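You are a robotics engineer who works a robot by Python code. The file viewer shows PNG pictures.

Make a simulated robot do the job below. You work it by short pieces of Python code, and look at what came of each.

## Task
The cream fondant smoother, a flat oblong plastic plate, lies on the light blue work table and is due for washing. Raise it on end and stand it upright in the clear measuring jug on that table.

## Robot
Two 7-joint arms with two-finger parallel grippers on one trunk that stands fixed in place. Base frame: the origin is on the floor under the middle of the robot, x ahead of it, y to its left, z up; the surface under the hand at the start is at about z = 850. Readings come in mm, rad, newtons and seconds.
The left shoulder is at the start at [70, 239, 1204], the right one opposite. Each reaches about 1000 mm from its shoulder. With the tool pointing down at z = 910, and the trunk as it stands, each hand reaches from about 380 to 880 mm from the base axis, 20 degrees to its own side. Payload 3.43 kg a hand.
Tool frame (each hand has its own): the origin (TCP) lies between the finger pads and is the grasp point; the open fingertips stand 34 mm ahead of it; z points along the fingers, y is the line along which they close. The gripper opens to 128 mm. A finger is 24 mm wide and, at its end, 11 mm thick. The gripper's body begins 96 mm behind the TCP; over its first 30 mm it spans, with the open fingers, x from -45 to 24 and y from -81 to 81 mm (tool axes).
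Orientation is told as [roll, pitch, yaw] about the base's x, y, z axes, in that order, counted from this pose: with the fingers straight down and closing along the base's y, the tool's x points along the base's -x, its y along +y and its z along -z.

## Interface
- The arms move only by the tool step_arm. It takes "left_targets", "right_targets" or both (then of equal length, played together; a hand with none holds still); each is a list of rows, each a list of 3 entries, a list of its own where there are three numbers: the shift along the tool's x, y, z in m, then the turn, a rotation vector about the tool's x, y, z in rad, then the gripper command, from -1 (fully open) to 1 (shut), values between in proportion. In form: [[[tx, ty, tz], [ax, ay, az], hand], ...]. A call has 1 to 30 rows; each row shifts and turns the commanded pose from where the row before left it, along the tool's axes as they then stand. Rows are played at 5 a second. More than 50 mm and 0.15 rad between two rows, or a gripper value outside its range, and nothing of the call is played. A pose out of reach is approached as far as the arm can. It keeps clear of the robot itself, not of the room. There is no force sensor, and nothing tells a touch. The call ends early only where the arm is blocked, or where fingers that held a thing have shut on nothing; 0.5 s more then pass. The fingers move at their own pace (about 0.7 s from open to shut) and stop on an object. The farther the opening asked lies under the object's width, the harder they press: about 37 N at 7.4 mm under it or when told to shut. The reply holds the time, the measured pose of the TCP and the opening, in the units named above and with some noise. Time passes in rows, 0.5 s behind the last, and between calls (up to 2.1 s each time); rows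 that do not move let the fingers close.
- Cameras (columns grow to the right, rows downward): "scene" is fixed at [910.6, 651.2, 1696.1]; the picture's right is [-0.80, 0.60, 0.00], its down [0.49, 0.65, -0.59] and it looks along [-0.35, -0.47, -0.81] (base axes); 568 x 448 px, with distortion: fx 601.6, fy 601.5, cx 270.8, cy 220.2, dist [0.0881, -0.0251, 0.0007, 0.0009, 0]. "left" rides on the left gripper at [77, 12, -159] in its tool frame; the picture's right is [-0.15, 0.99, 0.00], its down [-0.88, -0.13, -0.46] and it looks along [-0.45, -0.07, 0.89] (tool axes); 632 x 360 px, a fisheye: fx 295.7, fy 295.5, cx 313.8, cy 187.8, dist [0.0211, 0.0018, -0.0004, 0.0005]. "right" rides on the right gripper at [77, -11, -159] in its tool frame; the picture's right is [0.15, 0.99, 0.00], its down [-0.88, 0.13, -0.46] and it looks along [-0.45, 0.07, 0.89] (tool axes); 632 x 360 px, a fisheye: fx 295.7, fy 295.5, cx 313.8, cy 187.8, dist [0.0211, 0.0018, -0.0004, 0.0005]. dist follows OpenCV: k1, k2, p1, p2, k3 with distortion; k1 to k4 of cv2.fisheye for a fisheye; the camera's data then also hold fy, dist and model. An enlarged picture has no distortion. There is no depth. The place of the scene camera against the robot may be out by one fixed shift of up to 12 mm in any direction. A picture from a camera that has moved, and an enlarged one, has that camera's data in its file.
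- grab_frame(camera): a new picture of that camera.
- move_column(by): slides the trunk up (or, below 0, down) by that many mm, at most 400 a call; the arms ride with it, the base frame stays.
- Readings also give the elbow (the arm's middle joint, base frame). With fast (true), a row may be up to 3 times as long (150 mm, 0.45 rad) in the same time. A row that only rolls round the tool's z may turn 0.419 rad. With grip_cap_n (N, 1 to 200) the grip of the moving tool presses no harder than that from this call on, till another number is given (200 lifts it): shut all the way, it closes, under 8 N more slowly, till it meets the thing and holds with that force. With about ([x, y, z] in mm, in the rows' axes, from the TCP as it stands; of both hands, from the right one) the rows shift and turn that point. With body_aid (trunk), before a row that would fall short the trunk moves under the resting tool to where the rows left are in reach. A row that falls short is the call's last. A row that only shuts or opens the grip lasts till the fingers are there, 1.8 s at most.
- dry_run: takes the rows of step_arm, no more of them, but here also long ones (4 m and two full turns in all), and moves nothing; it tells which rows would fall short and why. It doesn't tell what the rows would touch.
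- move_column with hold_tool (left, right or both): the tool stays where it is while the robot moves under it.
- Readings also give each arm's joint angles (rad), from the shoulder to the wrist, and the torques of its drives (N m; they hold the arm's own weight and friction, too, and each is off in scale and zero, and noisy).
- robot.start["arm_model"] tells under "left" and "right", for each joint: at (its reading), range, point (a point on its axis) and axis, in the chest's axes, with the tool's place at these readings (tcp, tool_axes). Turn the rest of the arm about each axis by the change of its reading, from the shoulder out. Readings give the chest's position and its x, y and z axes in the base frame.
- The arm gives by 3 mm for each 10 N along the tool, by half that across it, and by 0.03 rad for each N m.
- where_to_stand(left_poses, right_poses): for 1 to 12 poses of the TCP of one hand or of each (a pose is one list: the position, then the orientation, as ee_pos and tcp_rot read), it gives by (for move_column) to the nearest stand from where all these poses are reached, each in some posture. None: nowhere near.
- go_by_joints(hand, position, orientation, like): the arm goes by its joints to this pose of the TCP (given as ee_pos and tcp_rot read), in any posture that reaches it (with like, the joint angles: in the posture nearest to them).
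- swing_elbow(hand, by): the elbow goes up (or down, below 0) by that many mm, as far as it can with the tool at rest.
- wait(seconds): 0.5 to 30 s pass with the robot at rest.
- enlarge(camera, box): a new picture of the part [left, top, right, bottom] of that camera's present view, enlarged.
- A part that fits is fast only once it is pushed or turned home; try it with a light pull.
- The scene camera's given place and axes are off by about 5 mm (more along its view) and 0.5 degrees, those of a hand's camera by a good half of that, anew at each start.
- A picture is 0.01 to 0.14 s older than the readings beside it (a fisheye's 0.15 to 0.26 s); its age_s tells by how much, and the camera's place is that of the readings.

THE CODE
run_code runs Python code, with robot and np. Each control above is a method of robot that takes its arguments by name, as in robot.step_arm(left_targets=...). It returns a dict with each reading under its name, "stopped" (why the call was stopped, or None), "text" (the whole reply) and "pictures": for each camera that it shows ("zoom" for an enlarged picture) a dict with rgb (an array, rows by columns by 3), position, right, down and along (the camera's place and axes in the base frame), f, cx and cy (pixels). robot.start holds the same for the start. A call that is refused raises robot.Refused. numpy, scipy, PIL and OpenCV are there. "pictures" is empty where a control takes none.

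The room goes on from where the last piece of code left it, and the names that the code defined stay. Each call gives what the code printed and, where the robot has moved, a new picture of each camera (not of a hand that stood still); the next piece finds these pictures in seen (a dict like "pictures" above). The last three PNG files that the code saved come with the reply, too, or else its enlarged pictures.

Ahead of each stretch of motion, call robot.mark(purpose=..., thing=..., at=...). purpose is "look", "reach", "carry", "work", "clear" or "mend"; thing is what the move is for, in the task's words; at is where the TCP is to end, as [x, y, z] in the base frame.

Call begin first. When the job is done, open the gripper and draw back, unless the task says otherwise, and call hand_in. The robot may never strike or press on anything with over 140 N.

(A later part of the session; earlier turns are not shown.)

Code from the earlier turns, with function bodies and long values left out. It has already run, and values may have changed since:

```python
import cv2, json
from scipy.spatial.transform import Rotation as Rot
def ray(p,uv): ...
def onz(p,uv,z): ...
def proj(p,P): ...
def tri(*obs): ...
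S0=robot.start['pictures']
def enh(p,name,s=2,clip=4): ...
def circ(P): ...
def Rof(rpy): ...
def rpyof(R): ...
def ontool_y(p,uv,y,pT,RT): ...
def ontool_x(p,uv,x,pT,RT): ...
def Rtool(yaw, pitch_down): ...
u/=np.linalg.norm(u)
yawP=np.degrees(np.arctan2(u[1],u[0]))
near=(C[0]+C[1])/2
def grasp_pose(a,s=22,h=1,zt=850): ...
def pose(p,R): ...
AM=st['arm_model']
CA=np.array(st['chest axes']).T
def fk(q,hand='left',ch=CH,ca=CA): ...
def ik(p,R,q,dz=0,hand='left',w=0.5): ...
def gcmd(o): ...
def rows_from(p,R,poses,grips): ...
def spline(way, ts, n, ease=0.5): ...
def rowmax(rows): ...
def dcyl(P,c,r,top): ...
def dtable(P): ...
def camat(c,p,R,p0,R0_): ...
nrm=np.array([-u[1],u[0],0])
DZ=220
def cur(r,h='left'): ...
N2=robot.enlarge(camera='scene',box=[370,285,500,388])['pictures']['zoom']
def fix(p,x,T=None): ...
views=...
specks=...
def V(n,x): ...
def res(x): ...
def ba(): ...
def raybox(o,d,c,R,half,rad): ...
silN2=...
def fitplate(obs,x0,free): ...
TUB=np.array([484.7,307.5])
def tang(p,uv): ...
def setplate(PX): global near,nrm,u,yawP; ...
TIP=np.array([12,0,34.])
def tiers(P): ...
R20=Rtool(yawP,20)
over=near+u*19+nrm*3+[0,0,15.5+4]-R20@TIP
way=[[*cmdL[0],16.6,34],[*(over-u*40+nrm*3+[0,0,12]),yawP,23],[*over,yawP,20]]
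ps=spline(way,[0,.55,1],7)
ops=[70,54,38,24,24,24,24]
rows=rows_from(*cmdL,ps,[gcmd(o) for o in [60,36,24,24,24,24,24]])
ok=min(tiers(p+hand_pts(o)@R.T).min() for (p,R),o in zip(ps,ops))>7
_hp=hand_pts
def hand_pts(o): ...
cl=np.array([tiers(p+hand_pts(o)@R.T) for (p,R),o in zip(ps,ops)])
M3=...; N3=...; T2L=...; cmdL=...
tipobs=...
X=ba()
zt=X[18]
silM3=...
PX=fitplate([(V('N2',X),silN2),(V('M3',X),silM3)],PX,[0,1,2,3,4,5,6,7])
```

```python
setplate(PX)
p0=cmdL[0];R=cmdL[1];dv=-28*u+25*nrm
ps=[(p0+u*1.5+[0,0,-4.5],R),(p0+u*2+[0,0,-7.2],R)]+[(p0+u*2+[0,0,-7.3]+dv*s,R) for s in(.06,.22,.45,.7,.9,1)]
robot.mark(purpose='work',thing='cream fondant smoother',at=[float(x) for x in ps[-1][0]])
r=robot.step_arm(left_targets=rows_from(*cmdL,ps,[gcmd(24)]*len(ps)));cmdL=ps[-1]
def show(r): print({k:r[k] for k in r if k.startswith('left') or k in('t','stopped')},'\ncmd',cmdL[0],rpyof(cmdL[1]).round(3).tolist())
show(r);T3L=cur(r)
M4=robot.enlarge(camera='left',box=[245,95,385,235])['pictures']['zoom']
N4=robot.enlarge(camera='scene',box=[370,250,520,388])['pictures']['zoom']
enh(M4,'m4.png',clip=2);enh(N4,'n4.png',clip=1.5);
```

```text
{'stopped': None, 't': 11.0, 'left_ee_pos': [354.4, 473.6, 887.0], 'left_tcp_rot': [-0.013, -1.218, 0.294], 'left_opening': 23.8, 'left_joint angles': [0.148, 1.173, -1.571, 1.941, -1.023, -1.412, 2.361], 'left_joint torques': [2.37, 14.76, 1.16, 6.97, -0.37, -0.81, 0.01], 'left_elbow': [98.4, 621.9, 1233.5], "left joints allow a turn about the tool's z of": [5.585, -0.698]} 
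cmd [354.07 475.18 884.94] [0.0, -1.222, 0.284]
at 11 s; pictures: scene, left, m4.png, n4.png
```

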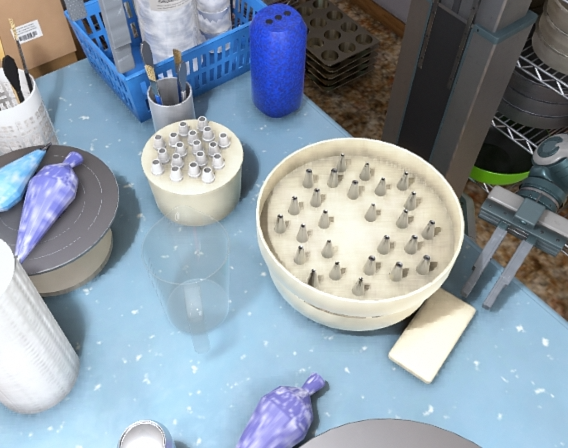

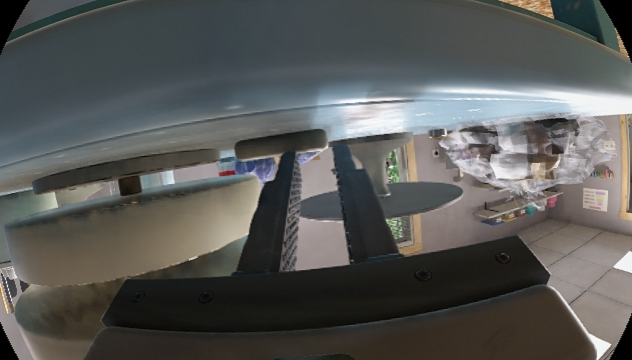

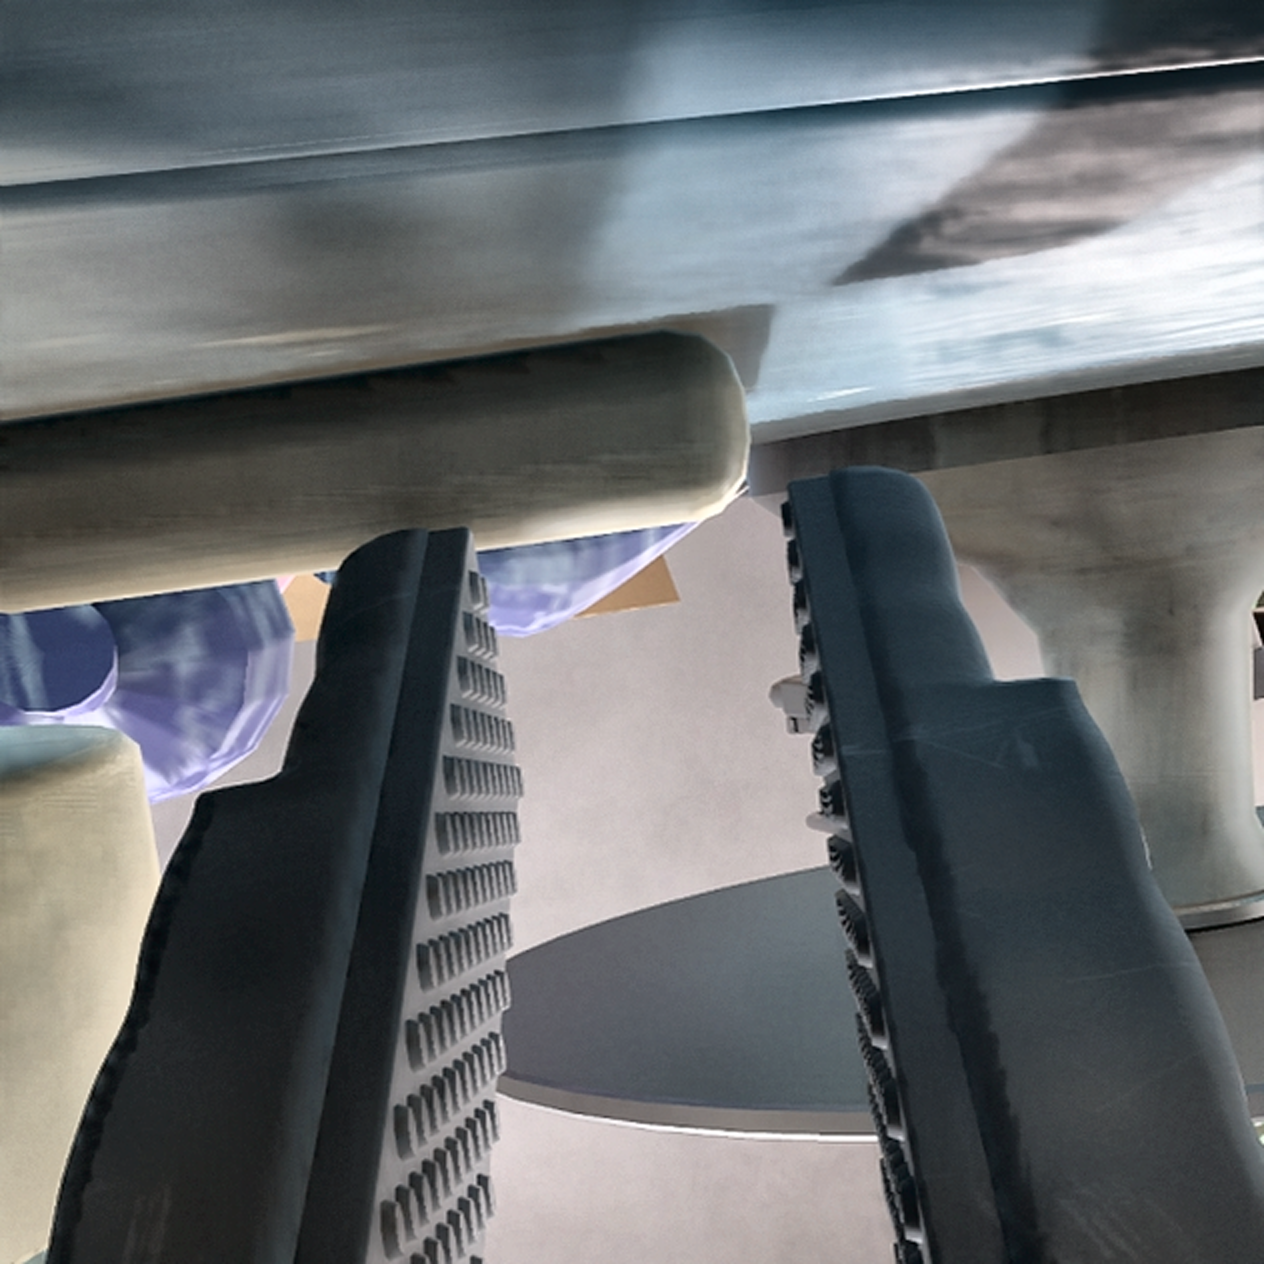

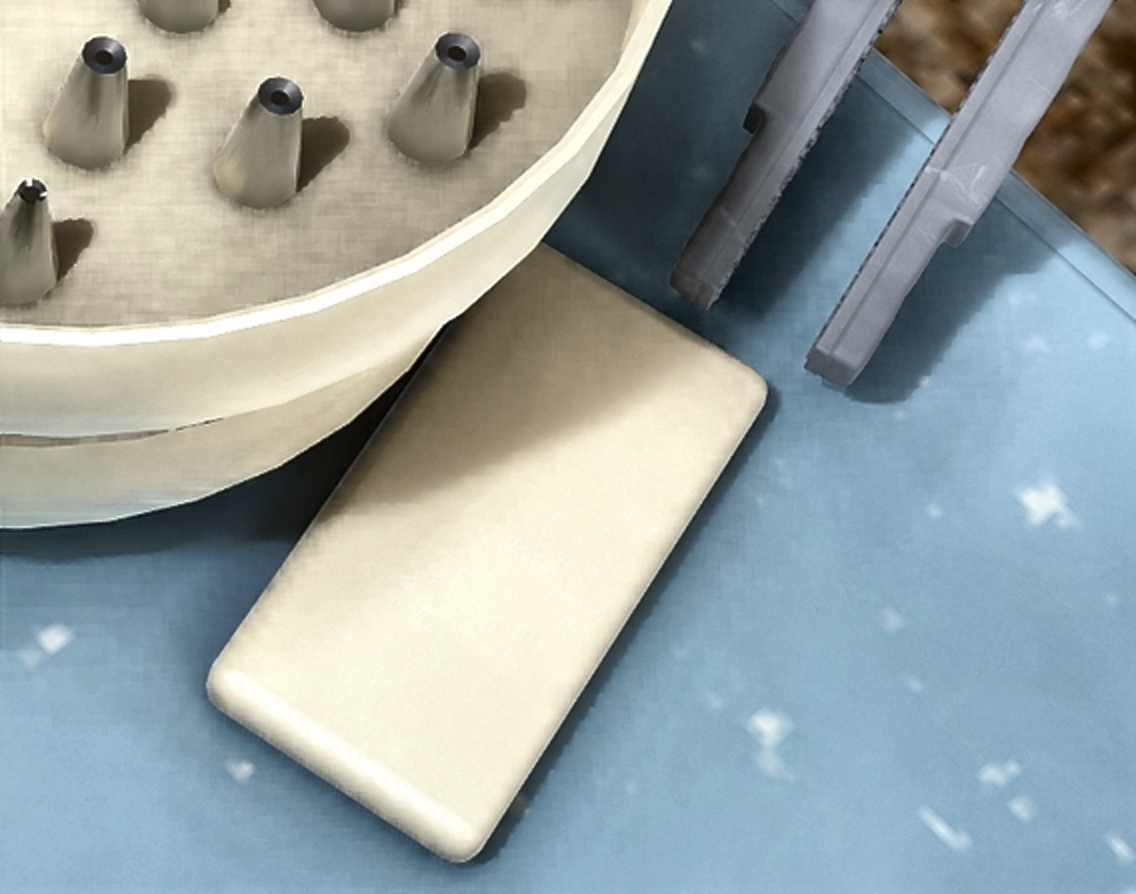

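```python
near_=near-u*1+nrm*.5
Rp=Rtool(11,20)
ov=near_+u*26+nrm*8+[0,0,16.2]-Rp@TIP;ov[2]=887.3
ps=[(cmdL[0]+u*2-nrm*3+[0,0,7],Rtool(15,20)),((cmdL[0]+ov)/2+[0,0,7],Rtool(13,20)),(ov-u*3+[0,0,4],Rp),(ov+[0,0,-2],Rp),(ov+[0,0,-5.5],Rp)]
cl=np.array([tiers(p+hand_pts(24)@R.T) for (p,R) in ps]);print(cl)
if cl.min()>7:
    robot.mark(purpose='mend',thing='cream fondant smoother',at=[float(x) for x in ov])
    r=robot.step_arm(left_targets=rows_from(*cmdL,ps,[gcmd(24)]*len(ps)));cmdL=ps[-1];show(r)
    p0=cmdL[0];dv=-27*u+26*nrm
    ps=[(p0+dv*s,Rp) for s in(.08,.2,.33)]
    robot.mark(purpose='work',thing='cream fondant smoother',at=[float(x) for x in ov+dv])
    r=robot.step_arm(left_targets=rows_from(*cmdL,ps,[gcmd(24)]*len(ps)));cmdL=ps[-1];show(r)
    T4L=cur(r)
    M5=robot.enlarge(camera='left',box=[245,95,385,235])['pictures']['zoom']
    N5=robot.enlarge(camera='scene',box=[370,250,520,388])['pictures']['zoom']
    enh(M5,'m5.png',s=1,clip=2);enh(N5,'n5.png',clip=1.5)
```

```text
[[74. 39. 46.]
 [65. 30. 35.]
 [54. 19. 24.]
 [53. 19. 25.]
 [53. 19. 27.]]
{'stopped': None, 't': 12.4, 'left_ee_pos': [389.5, 467.1, 889.0], 'left_tcp_rot': [-0.004, -1.237, 0.196], 'left_opening': 23.8, 'left_joint angles': [0.225, 1.178, -1.585, 1.902, -1.052, -1.306, 2.361], 'left_joint torques': [-0.06, 12.16, -0.58, 3.54, 1.2, 0.84, 0.09], 'left_elbow': [112.9, 622.7, 1230.4], "left joints allow a turn about the tool's z of": [5.585, -0.698]} 
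cmd [389.54 468.56 881.8 ] [0.0, -1.222, 0.192]
{'stopped': None, 't': 13.5, 'left_ee_pos': [379.8, 472.5, 887.0], 'left_tcp_rot': [-0.003, -1.241, 0.194], 'left_opening': 23.8, 'left_joint angles': [0.204, 1.189, -1.588, 1.899, -1.075, -1.318, 2.382], 'left_joint torques': [-0.55, 12.98, -1.08, 3.43, 1.39, 1.12, 0.09], 'left_elbow': [107.2, 623.1, 1234.9], "left joints allow a turn about the tool's z of": [5.585, -0.698]} 
cmd [378.61 474.34 881.8 ] [0.0, -1.222, 0.192]
at 14 s; pictures: scene, left, m5.png, n5.png
```

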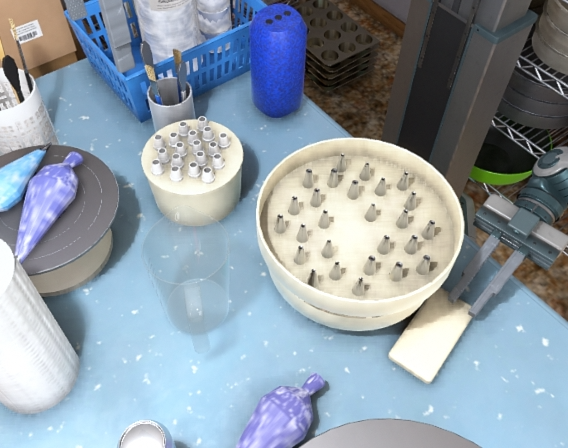

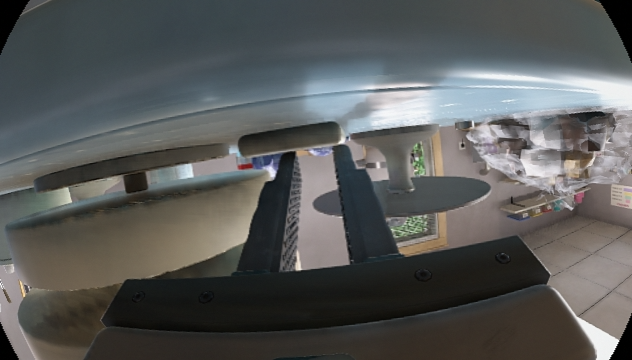

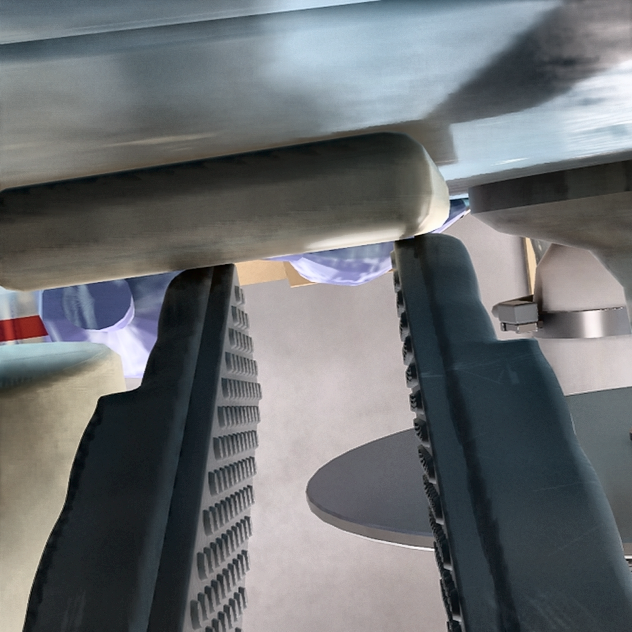

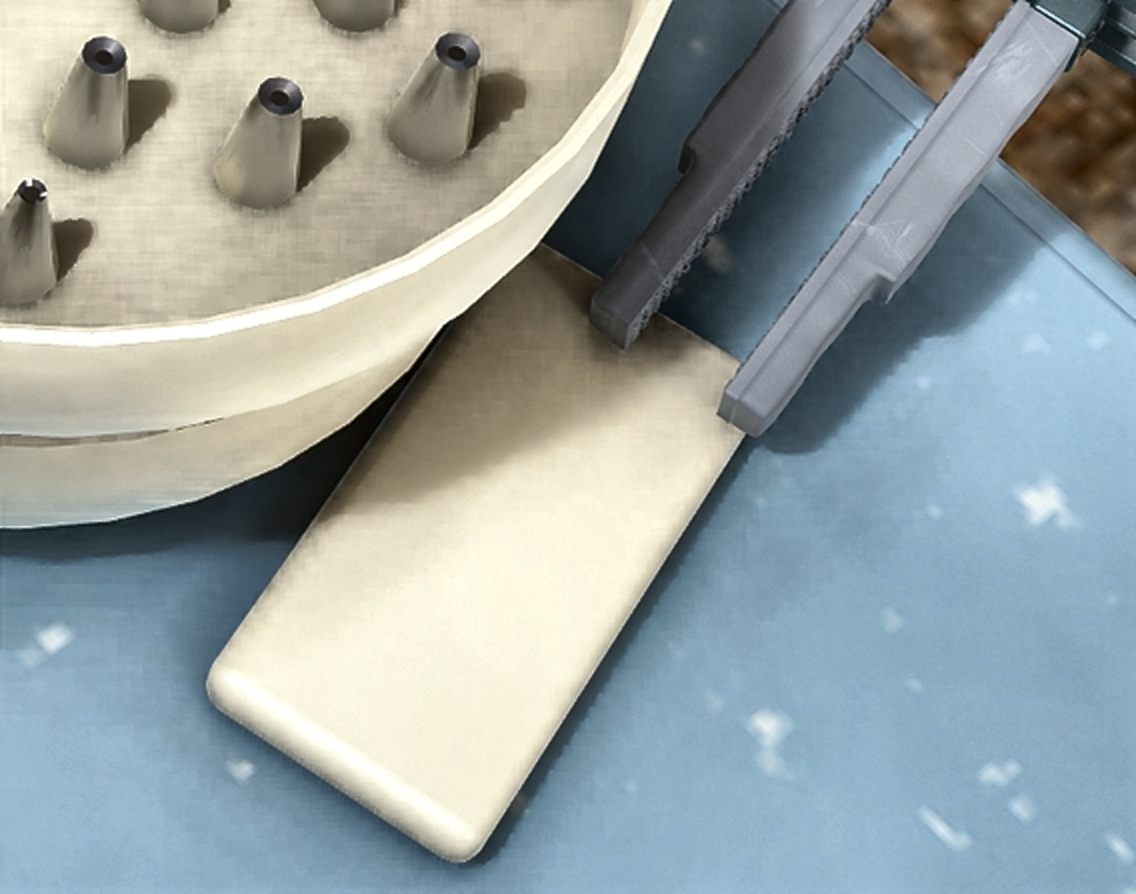

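```python
M6=robot.enlarge(camera='left',box=[270,120,360,180])['pictures']['zoom'];enh(M6,'m6.png',clip=2)
N6=robot.enlarge(camera='scene',box=[440,150,568,290])['pictures']['zoom'];enh(N6,'n6.png',clip=2)
enh(seen['left'],'l6.png',clip=2)
def axes(q,hand='left'):
    m=AM[hand];R=np.eye(3);A=[]
    for i in range(7):
        ax=np.array(m['axis'][i]);A.append(CA@R@ax);R=R@cv2.Rodrigues(ax/np.linalg.norm(ax)*(q[i]-m['at'][i]))[0]
    return np.array(A)
q=np.array(r['left_joint angles']);P,Rr,pts=fk(q,ch=np.array(r['chest position']));A=axes(q)
for name,c in(('tip',T4L[0]+T4L[1]@TIP),('edge',np.array([290,465,850.]))):
    for F in([0,0,10],[7,-5,0]):
        print(name,F,-np.array([A[i]@np.cross((c-pts[i])/1000,F) for i in range(7)]))
free=(np.array([4.12,14.09,1.79,7.28,-0.4,-0.64,0.06])+np.array([3.3,14.76,1.16,6.97,-0.37,-0.81,0.01]))/2
print(np.array([-0.06,12.16,-0.58,3.54,1.2,0.84,0.09])-free, np.array(r['left_joint torques'])-free)
print(fix(M6,X[6:12],T4L)['position'])
```

```text
tip [0, 0, 10] [-3.39 -2.35 -2.96 -1.41  1.7   1.85  0.  ]
tip [7, -5, 0] [-3.91  3.42 -2.61 -1.9   1.58 -0.74 -0.08]
edge [0, 0, 10] [-2.21 -2.22 -1.88 -1.55  0.92  1.02  0.1 ]
edge [7, -5, 0] [-4.01  3.35 -2.96 -1.85  1.13 -0.26 -0.39]
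[-3.77 -2.27 -2.06 -3.58  1.58  1.56  0.06] [-4.26 -1.45 -2.56 -3.69  1.77  1.85  0.06]
[205.68 449.67 863.1 ]
at 14 s; pictures: m6.png, n6.png, l6.png
```

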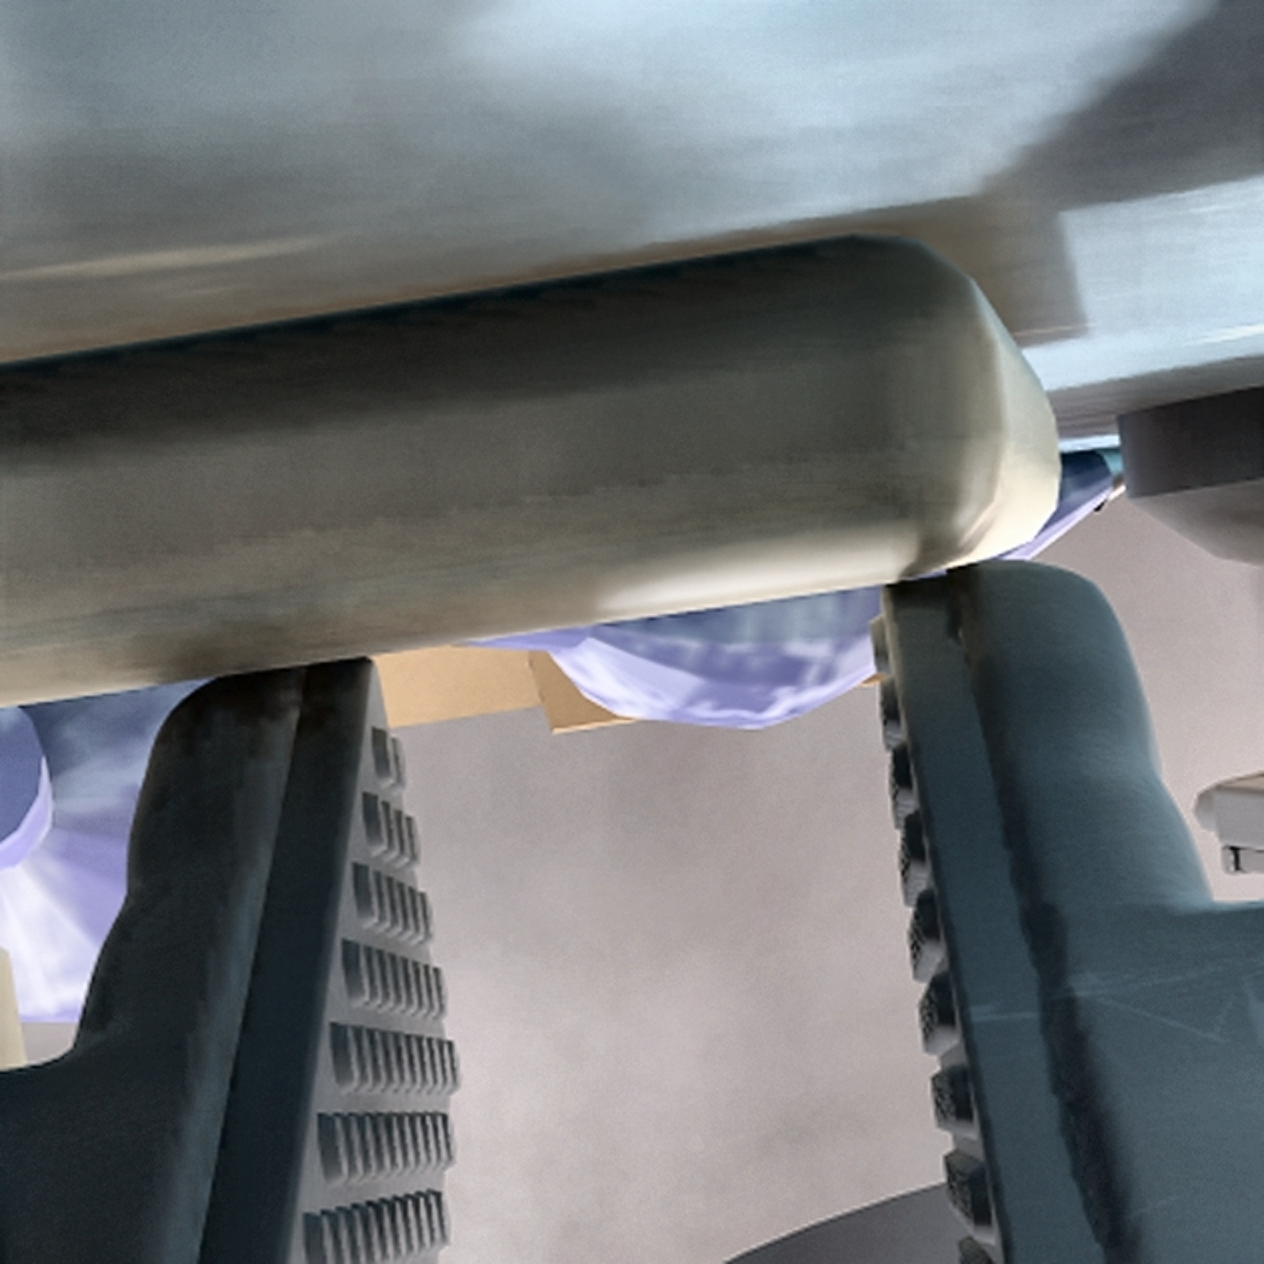

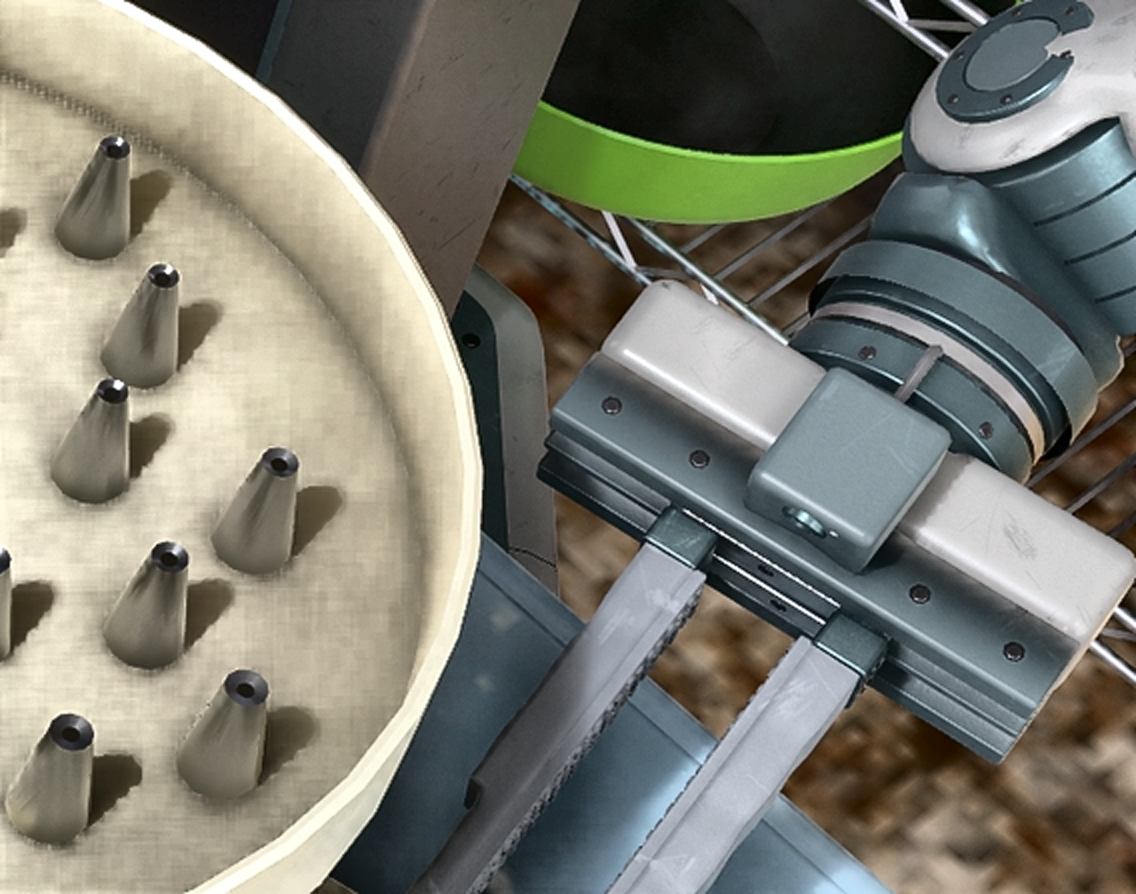

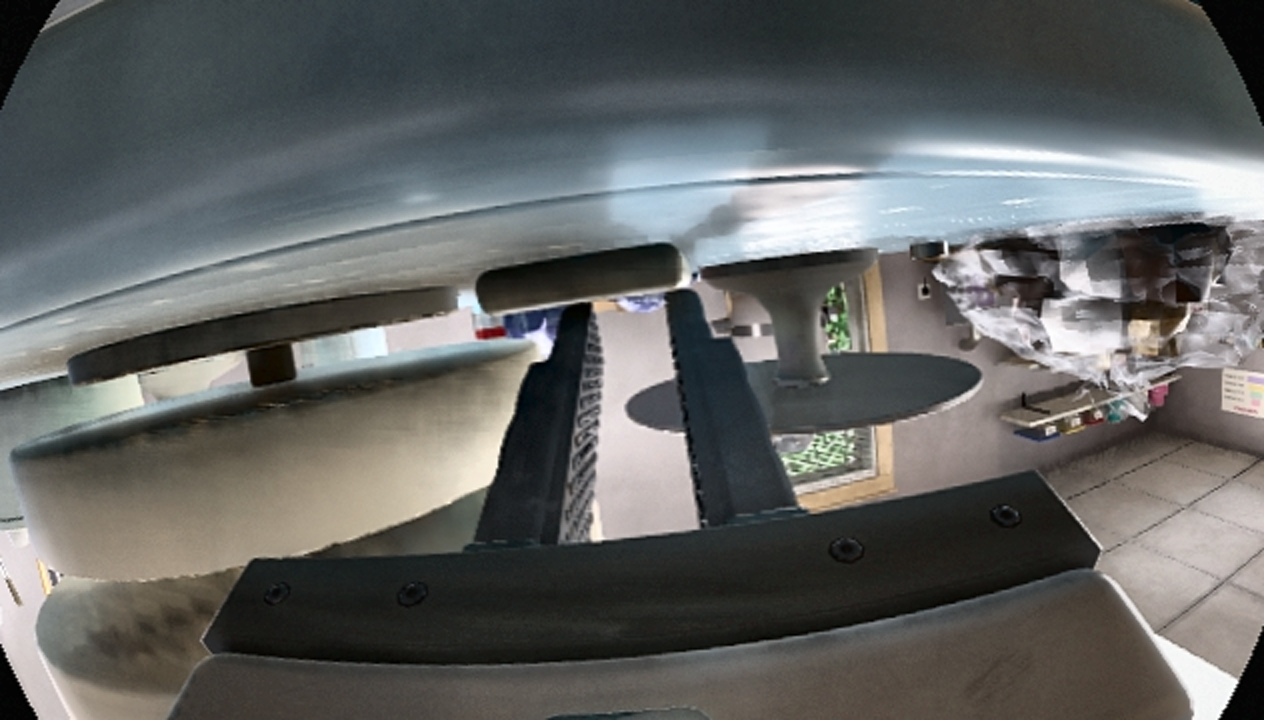

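```python
print([tang(V('M3',X),w) for w in [(250,646),(295,647),(315,662)]],[tang(fix(M4,X[6:12],T3L),w) for w in [(60,726),(112,729),(140,746),(153,850)]])
silN4=np.array([(560,253),(650,308),(745,366),(767,392),(745,440),(620,634),(495,829),(460,863),(420,847),(320,780),(230,720),(206,688),(225,648),(330,492),(430,345)])/2
silM4=np.array([(20,420),(300,381),(600,339),(660,331),(730,356),(750,440),(735,500),(680,524),(560,541),(200,586),(20,610)])/2
PX=fitplate([(fix(N4,X[:6]),silN4),(fix(M4,X[6:12],T3L),silM4)],PX,[0,1,2,7]);setplate(PX)
fc=near+u*6.6-nrm*(35.1-6.6);print('fillet centre',fc)
def finger_pts(o):
    return np.array([(x,sg*y,z) for sg in(-1,1) for z in np.arange(34,-96,-2.) for x in np.linspace(-12,12,5) for y in(o/2,o/2+(11 if z>-8 else 17))])
def tiers1(P):
    o=[]
    for r_,z0,z1 in((103,850,880),(136,879,923),(152,955,997)):
        dr=np.linalg.norm(P[:,:2]-TUB,axis=1)-r_;dz=np.maximum(P[:,2]-z1,z0-P[:,2])
        o.append(np.where((dr>0)&(dz>0),np.hypot(dr,dz),np.maximum(dr,dz)).min())
    return np.round(o,1)
def dplate(P):
    Rz=Rot.from_euler('z',PX[2],degrees=True).as_matrix();q=np.abs((P-[PX[0],PX[1],zt+8.1])@Rz)-(PX[3:6]/2-6.6)
    return (np.linalg.norm(np.maximum(q,0),axis=1)+np.minimum(q.max(1),0)-6.6).min()
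def hookpose(hd,a,o,gap,past=4,h=1.5):
    R=Rtool(hd,a);f=np.array([np.cos(np.radians(hd)),np.sin(np.radians(hd)),0]);l=R[:,1]
    c=fc-l*(6.6+gap)+f*past;c[2]=zt+h
    return c-R@np.array([12,-o/2,34]),R
for hd in(-10,-15,-20,-25,-30,-35):
    for a_ in(20,25,30):
        p,R=hookpose(hd,a_,118,2.5);P=p+np.r_[finger_pts(118),hand_pts(118)]@R.T
        qq,e=ik(p,R,q,DZ)
        print(hd,a_,p,tiers1(P),round(dplate(P[(P-p)@R[:,1]>0]),1),p+R@[81,11,-159],qq)
print(proj(S0['scene'],S0['right']['position']))
```

```text
[(np.float64(130.6), np.float64(879.7)), (np.float64(135.1), np.float64(880.3)), (np.float64(136.9), np.float64(882.1))] [(np.float64(130.6), np.float64(879.4)), (np.float64(136.3), np.float64(880.5)), (np.float64(139.2), np.float64(882.8)), (np.float64(138.8), np.float64(894.9))]
[466.12 480.01  14.81 150.68  70.16  16.25   6.66 849.64] rms 0.61
fillet centre [406.95 434.89 849.35]
-10 20 [392.13 488.17 873.76] [23.2  0.5 62. ] 32.0 [219.62 529.76 852.02] [ 0.29  1.26 -1.67  1.69 -1.46 -1.02  2.67]
-10 25 [394.21 487.8  876.1 ] [21.8 -0.4 55.6] 31.3 [220.49 529.61 869.88] [ 0.3   1.3  -1.64  1.76 -1.39 -0.91  2.61]
-10 30 [396.47 487.41 878.24] [20.6 -1.5 48.6] 30.6 [222.89 529.18 887.6 ] [ 0.32  1.33 -1.62  1.81 -1.28 -0.8   2.53]
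-15 20 [396.84 489.26 873.76] [23.7  1.2 63.6] 27.0 [228.6  545.72 852.02] [ 0.33  1.27 -1.7   1.65 -1.58 -0.97  2.76]
-15 25 [398.87 488.71 876.1 ] [22.2  0.1 57.5] 26.2 [229.45 545.5  869.88] [ 0.34  1.31 -1.67  1.71 -1.51 -0.85  2.7 ]
-15 30 [401.09 488.12 878.24] [20.8 -0.6 50.9] 25.3 [231.81 544.87 887.6 ] [ 0.35  1.34 -1.63  1.77 -1.42 -0.73  2.62]
-20 20 [401.61 489.93 873.76] [24.4  1.7 65. ] 21.4 [238.94 560.85 852.02] [ 0.38  1.27 -1.74  1.6  -1.7  -0.94  2.86]
-20 25 [403.59 489.21 876.1 ] [22.8  0.6 59.3] 20.5 [239.77 560.55 869.88] [ 0.39  1.31 -1.7   1.66 -1.65 -0.81  2.8 ]
-20 30 [405.75 488.43 878.24] [21.3 -0.2 53. ] 19.5 [242.06 559.71 887.6 ] [ 0.39  1.35 -1.66  1.72 -1.57 -0.68  2.73]
-25 20 [406.43 490.19 873.76] [25.3  2.3 66.2] 15.1 [250.56 575.01 852.02] [ 0.44  1.27 -1.79  1.54 -1.82 -0.92  2.95]
-25 25 [408.34 489.3  876.1 ] [23.6  1.3 60.9] 14.3 [251.36 574.64 869.88] [ 0.45  1.31 -1.75  1.61 -1.79 -0.79  2.92]
-25 30 [410.42 488.33 878.24] [22.   0.4 54.9] 13.2 [253.56 573.61 887.6 ] [ 0.45  1.35 -1.7   1.67 -1.74 -0.65  2.87]
-30 20 [411.25 490.02 873.76] [26.4  2.9 67.4] 8.3 [263.37 588.11 852.02] [ 0.83  1.21 -2.31  1.49 -1.78 -1.07  3.  ]
-30 25 [413.07 488.97 876.1 ] [24.7  2.1 62.3] 7.6 [264.13 587.67 869.88] [ 0.71  1.29 -2.05  1.56 -1.86 -0.84  3.  ]
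-30 30 [415.06 487.82 878.24] [23.   1.2 56.6] 6.8 [266.24 586.45 887.6 ] [ 0.54  1.34 -1.78  1.62 -1.91 -0.64  3.  ]
-35 20 [416.04 489.44 873.76] [27.7  3.4 68.4] 1.2 [277.27 600.04 852.02] [ 0.99  1.14 -2.57  1.45 -1.75 -1.16  3.  ]
-35 25 [417.76 488.23 876.1 ] [25.9  2.6 63.6] 0.3 [277.99 599.53 869.88] [ 1.06  1.18 -2.57  1.52 -1.77 -1.01  3.  ]
-35 30 [419.65 486.92 878.24] [24.1  1.7 58.1] -0.5 [279.98 598.14 887.6 ] [ 1.13  1.22 -2.57  1.58 -1.79 -0.86  3.  ]
[[218.19 -33.96]]
at 14 s; pictures: none, as the robot has not moved
```

```python
PX[2]=16;PX[7]=zt
silM6=np.array([(20,362),(400,304),(800,240),(900,238),(975,280),(1058,460),(1030,543),(850,589),(500,638),(100,695)])/2
PXa=fitplate([(fix(N2,X[:6]),silN2)],PX,[0,1,2]);PXb=fitplate([(fix(N5,X[:6]),silN4)],PX,[0,1,2])
PX=fitplate([(fix(N5,X[:6]),silN4),(fix(M6,X[6:12],T4L),silM6)],PX,[0,1,2,7]);setplate(PX)
fc=near+u*6.6-nrm*(35.1-6.6);print(fc)
for hd in(-15,-18):
  for a_ in(12,14,16):
    p,R=hookpose(hd,a_,106,2,2.5);P=p+np.r_[finger_pts(106),hand_pts(106)]@R.T
    print(hd,a_,p,tiers1(P),round(dplate(P[(P-p)@R[:,1]>0]),1),round(dtable(p+hand_pts(106)[-50:]@R.T)))
HD,AH,OH=-16,14,106
H=hookpose(HD,AH,OH,2,2.5)
pre=hookpose(HD,AH,OH,2,-9,3.5)
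w2=hookpose(-10,16,OH,-6,-20,19)
way=[[*(cmdL[0]+[0,0,5]),11,20],[*(cmdL[0]+[-5,2,11]),7,19.5],[*w2[0],-10,16],[*pre[0],HD,AH]]
ps=spline(way,[0,.14,.58,1],10,ease=.2)
ops=[24,24,40,70,100,OH,OH,OH,OH,OH]
for i,((p,R),o) in enumerate(zip(ps,ops)):
    oe=ops[min(i+1,9)];ol=ops[max(i-1,0)]
    P=p+np.r_[finger_pts(oe),finger_pts(ol),hand_pts(oe)]@R.T;print(p,tiers1(P),round(dplate(P),1),round(dtable(P),1))
rows=rows_from(*cmdL,ps,[gcmd(o) for o in ops]);print(rowmax(rows),robot.dry_run(left_targets=rows)['text'])
```

```text
[467.66 479.5   16.29 150.68  70.16  16.25   6.66 849.35] rms 0.18
[466.04 479.46  15.54 150.68  70.16  16.25   6.66 849.35] rms 0.33
[465.92 479.7   15.52 150.68  70.16  16.25   6.66 849.21] rms 0.42
[407.31 433.85 849.35]
-15 12 [391.5  484.05 869.66] [26.6  2.9 71.9] 18.1 16
-15 14 [392.16 483.88 870.72] [25.9  2.5 70.1] 17.8 18
-15 16 [392.84 483.7  871.76] [25.3  2.2 68.1] 17.6 19
-18 12 [394.15 484.81 869.66] [27.1  3.1 72.4] 15.2 10
-18 14 [394.79 484.6  870.72] [26.5  2.8 70.7] 14.9 10
-18 16 [395.47 484.38 871.76] [25.8  2.4 68.8] 14.7 12
[375.2  475.37 891.47] [64.  30.2 42.3] 3.1 18.7
[372.8  477.37 892.76] [58.3 24.2 51.3] 4.6 20.2
[370.83 481.91 892.35] [48.8 14.3 51.2] 4.6 20.2
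[369.14 487.84 891.5 ] [42.5  7.8 52. ] 4.3 19.8
[368.04 492.72 890.29] [46.  11.3 55.8] 7.0 19.1
[367.88 494.02 888.76] [47.9 13.6 59. ] 13.1 17.9
[369.67 493.65 885.88] [47.  13.2 62. ] 13.7 15.4
[373.09 492.49 881.81] [44.3 11.  65.2] 11.5 11.6
[377.4  490.37 877.25] [40.3  7.2 68.2] 8.0 7.2
[381.98 487.31 872.72] [35.3  3.7 71.1] 4.8 2.9
(np.float64(10.300590860194644), np.float64(0.0860379841960364)) every row is in reach
at 14 s; pictures: scene
```

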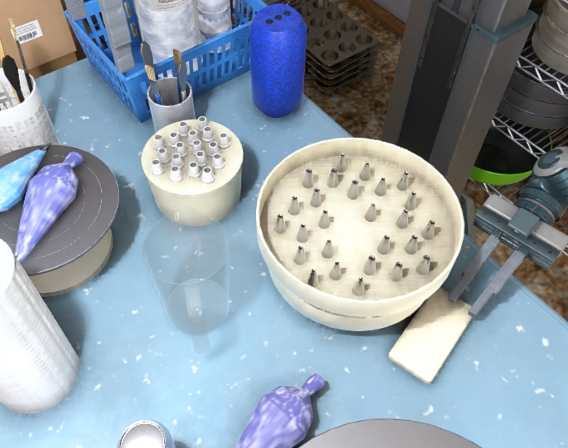

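```python
pre=hookpose(HD,AH,OH,1,-12,2.5);w2=hookpose(-10,16,OH,-7,-22,18)
way=[[*(cmdL[0]+[0,0,5]),11,20],[*(cmdL[0]+[-5,2,11]),7,19.5],[*w2[0],-10,16],[*pre[0],HD,AH]]
ps=spline(way,[0,.14,.58,1],9,ease=.2);ops=[24,24,44,76,OH,OH,OH,OH,OH]
robot.mark(purpose='mend',thing='cream fondant smoother',at=[float(x) for x in H[0]])
r=robot.step_arm(left_targets=rows_from(*cmdL,ps,[gcmd(o) for o in ops]));cmdL=ps[-1];show(r)
e=robot.enlarge(camera='left',box=[190,110,330,250]);M7=e['pictures']['zoom'];print(e.keys())
T5L=cur(r)
N7=robot.enlarge(camera='scene',box=[370,250,520,388])['pictures']['zoom']
enh(M7,'m7.png',clip=2);enh(N7,'n7.png',clip=1.5);print(r['pictures']['left']['position'] if r['pictures'] else None,M7['position'])
```

```text
{'stopped': None, 't': 15.8, 'left_ee_pos': [380.4, 488.7, 873.2], 'left_tcp_rot': [0.01, -1.326, -0.286], 'left_opening': 106.2, 'left_joint angles': [0.232, 1.234, -1.651, 1.583, -1.677, -1.114, 2.806], 'left_joint torques': [3.48, 16.31, 1.63, 2.72, -0.07, -0.93, 0.02], 'left_elbow': [105.9, 632.1, 1255.3], "left joints allow a turn about the tool's z of": [5.76, -0.175]} 
cmd [379.37 489.09 871.72] [0.0, -1.326, -0.279]
dict_keys(['stopped', 'text', '4.18 times; it has an f, cx and cy of its own', 'pictures'])
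None [216.  547.1 836.5]
at 16 s; pictures: scene, left, m7.png, n7.png
```

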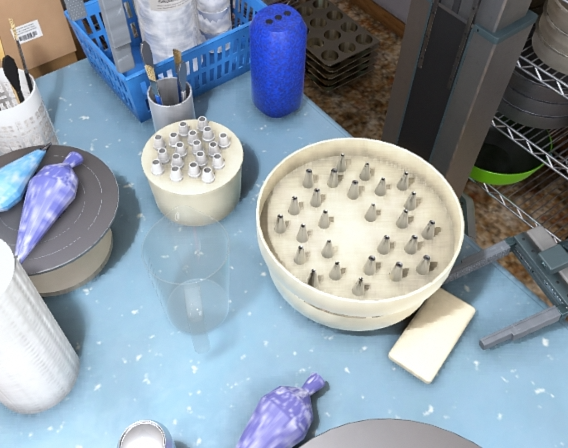

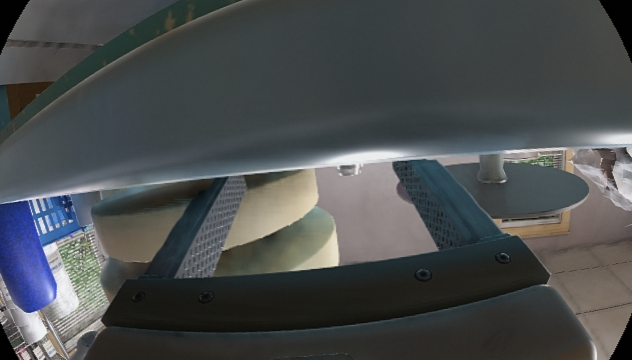

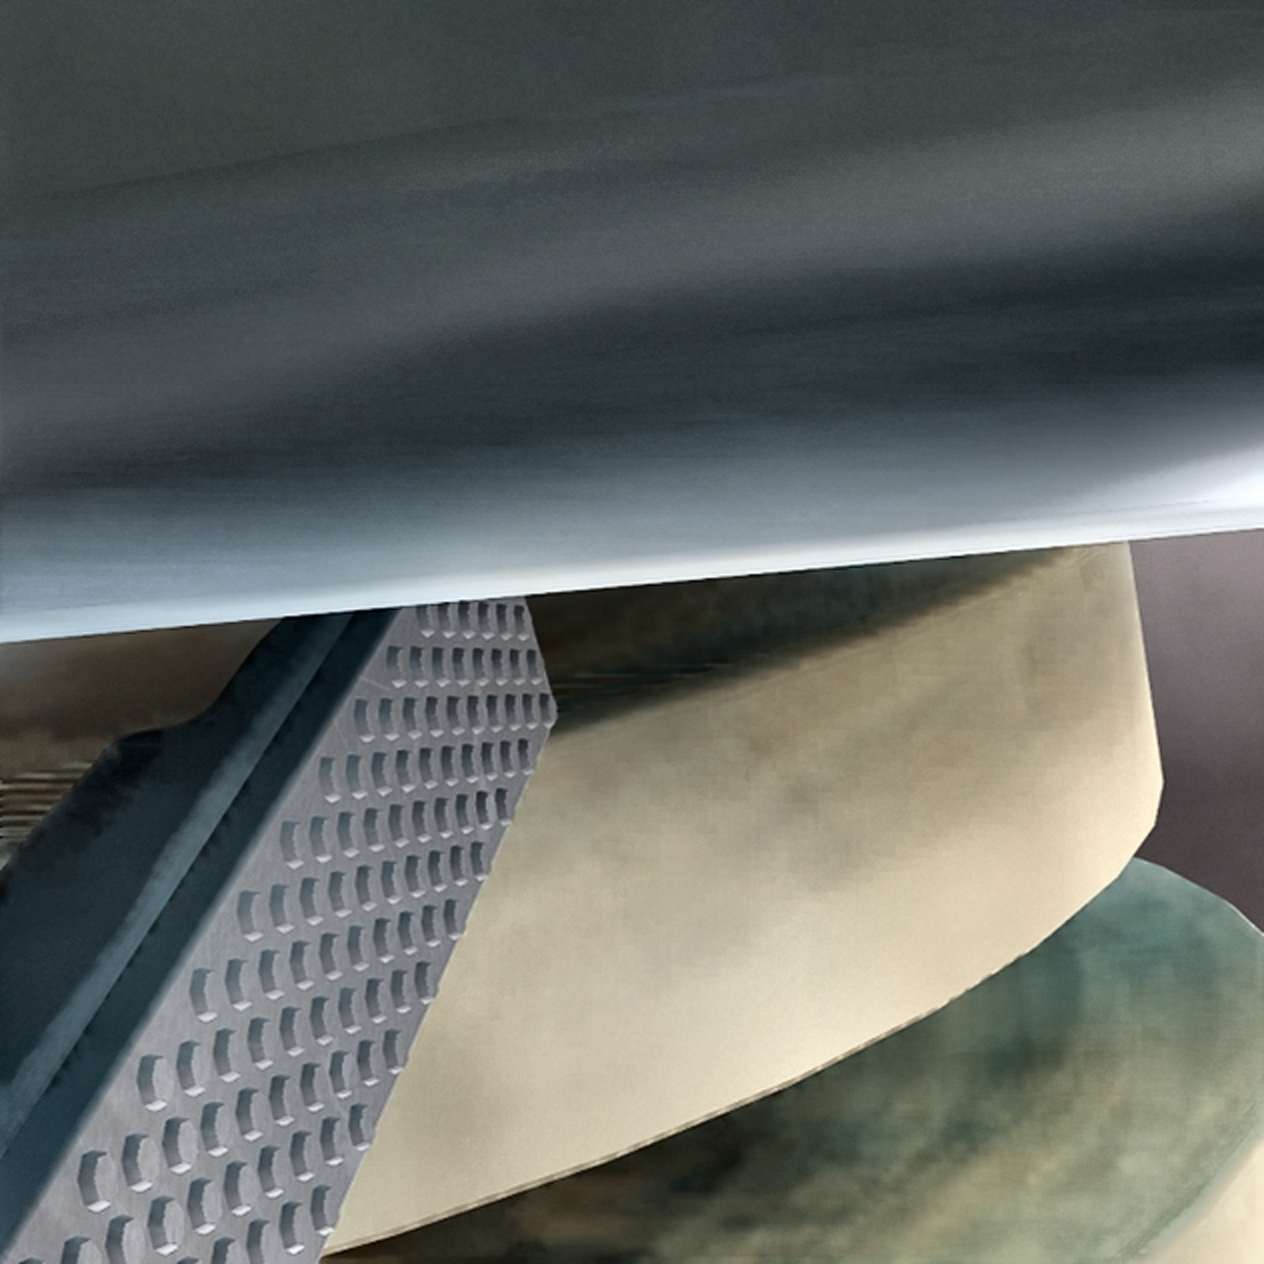

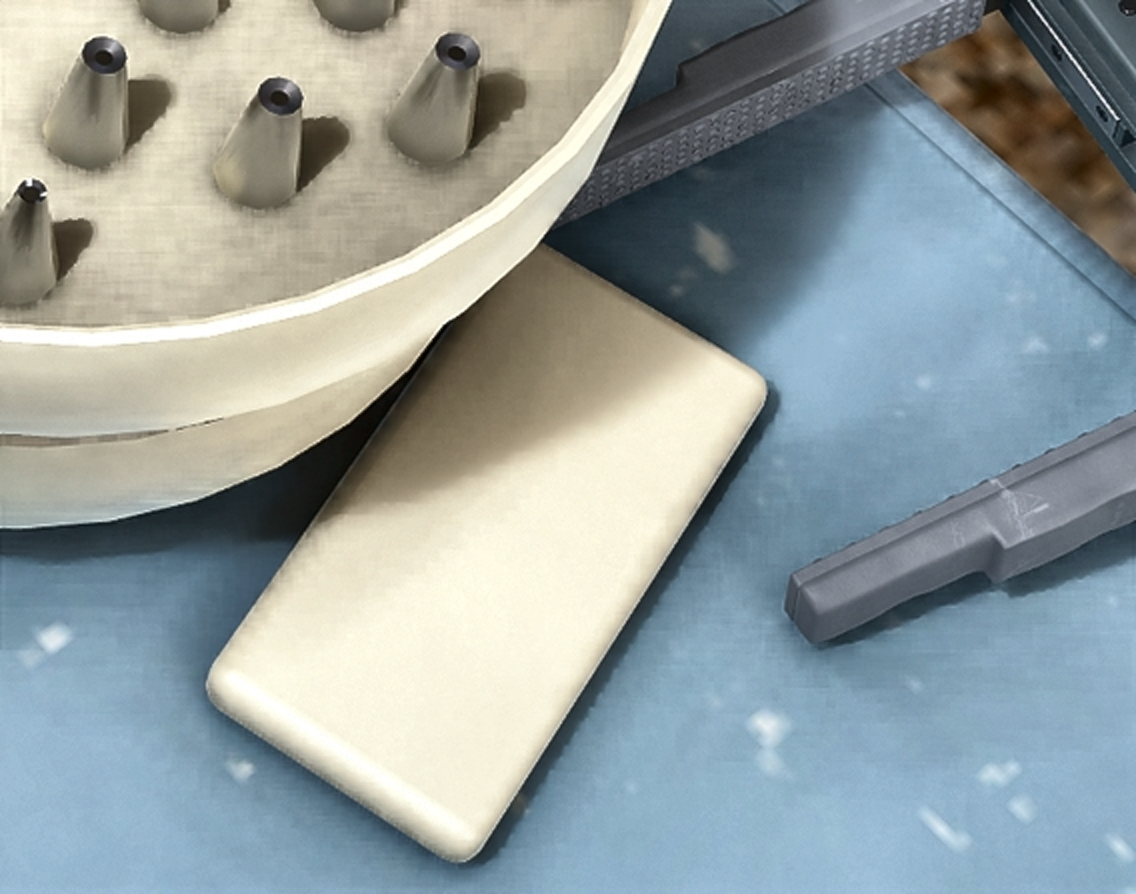

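```python
RT=np.array([12,-OH/2,34.])
h1=hookpose(HD,AH,OH,1,-6,1.0);h2=hookpose(HD,AH,OH,0,1.5,.8)
c0=h2[0]+h2[1]@RT
ps=[h1,h2]
for s in(.12,.32,.56,.8,1):
    R=Rtool(HD+11*s**1.5,AH+4*s**2);ps.append((c0+np.array([1.0*min(1,s*4),31*s,0.6*s])-R@RT,R))
print([tiers1(p+finger_pts(OH)@R.T)[1] for p,R in ps])
robot.mark(purpose='work',thing='cream fondant smoother',at=[float(x) for x in ps[-1][0]])
r=robot.step_arm(left_targets=rows_from(*cmdL,ps,[gcmd(OH)]*len(ps)));cmdL=ps[-1];show(r);T6L=cur(r)
M8=robot.enlarge(camera='left',box=[200,70,440,260])['pictures']['zoom']
N8=robot.enlarge(camera='scene',box=[370,250,520,388])['pictures']['zoom']
enh(M8,'m8.png',clip=2);enh(N8,'n8.png',clip=1.5);
```

```text
[np.float64(5.3), np.float64(3.8), np.float64(4.6), np.float64(6.0), np.float64(10.1), np.float64(15.6), np.float64(20.5)]
{'stopped': None, 't': 17.8, 'left_ee_pos': [383.9, 512.9, 872.8], 'left_tcp_rot': [0.0, -1.26, -0.085], 'left_opening': 106.2, 'left_joint angles': [0.236, 1.257, -1.641, 1.674, -1.426, -1.108, 2.688], 'left_joint torques': [3.91, 17.06, 1.6, 3.68, -0.14, -0.87, 0.02], 'left_elbow': [105.0, 635.2, 1263.3], "left joints allow a turn about the tool's z of": [5.585, -0.175]} 
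cmd [384.03 513.39 872.67] [0.0, -1.257, -0.087]
at 18 s; pictures: scene, left, m8.png, n8.png
```

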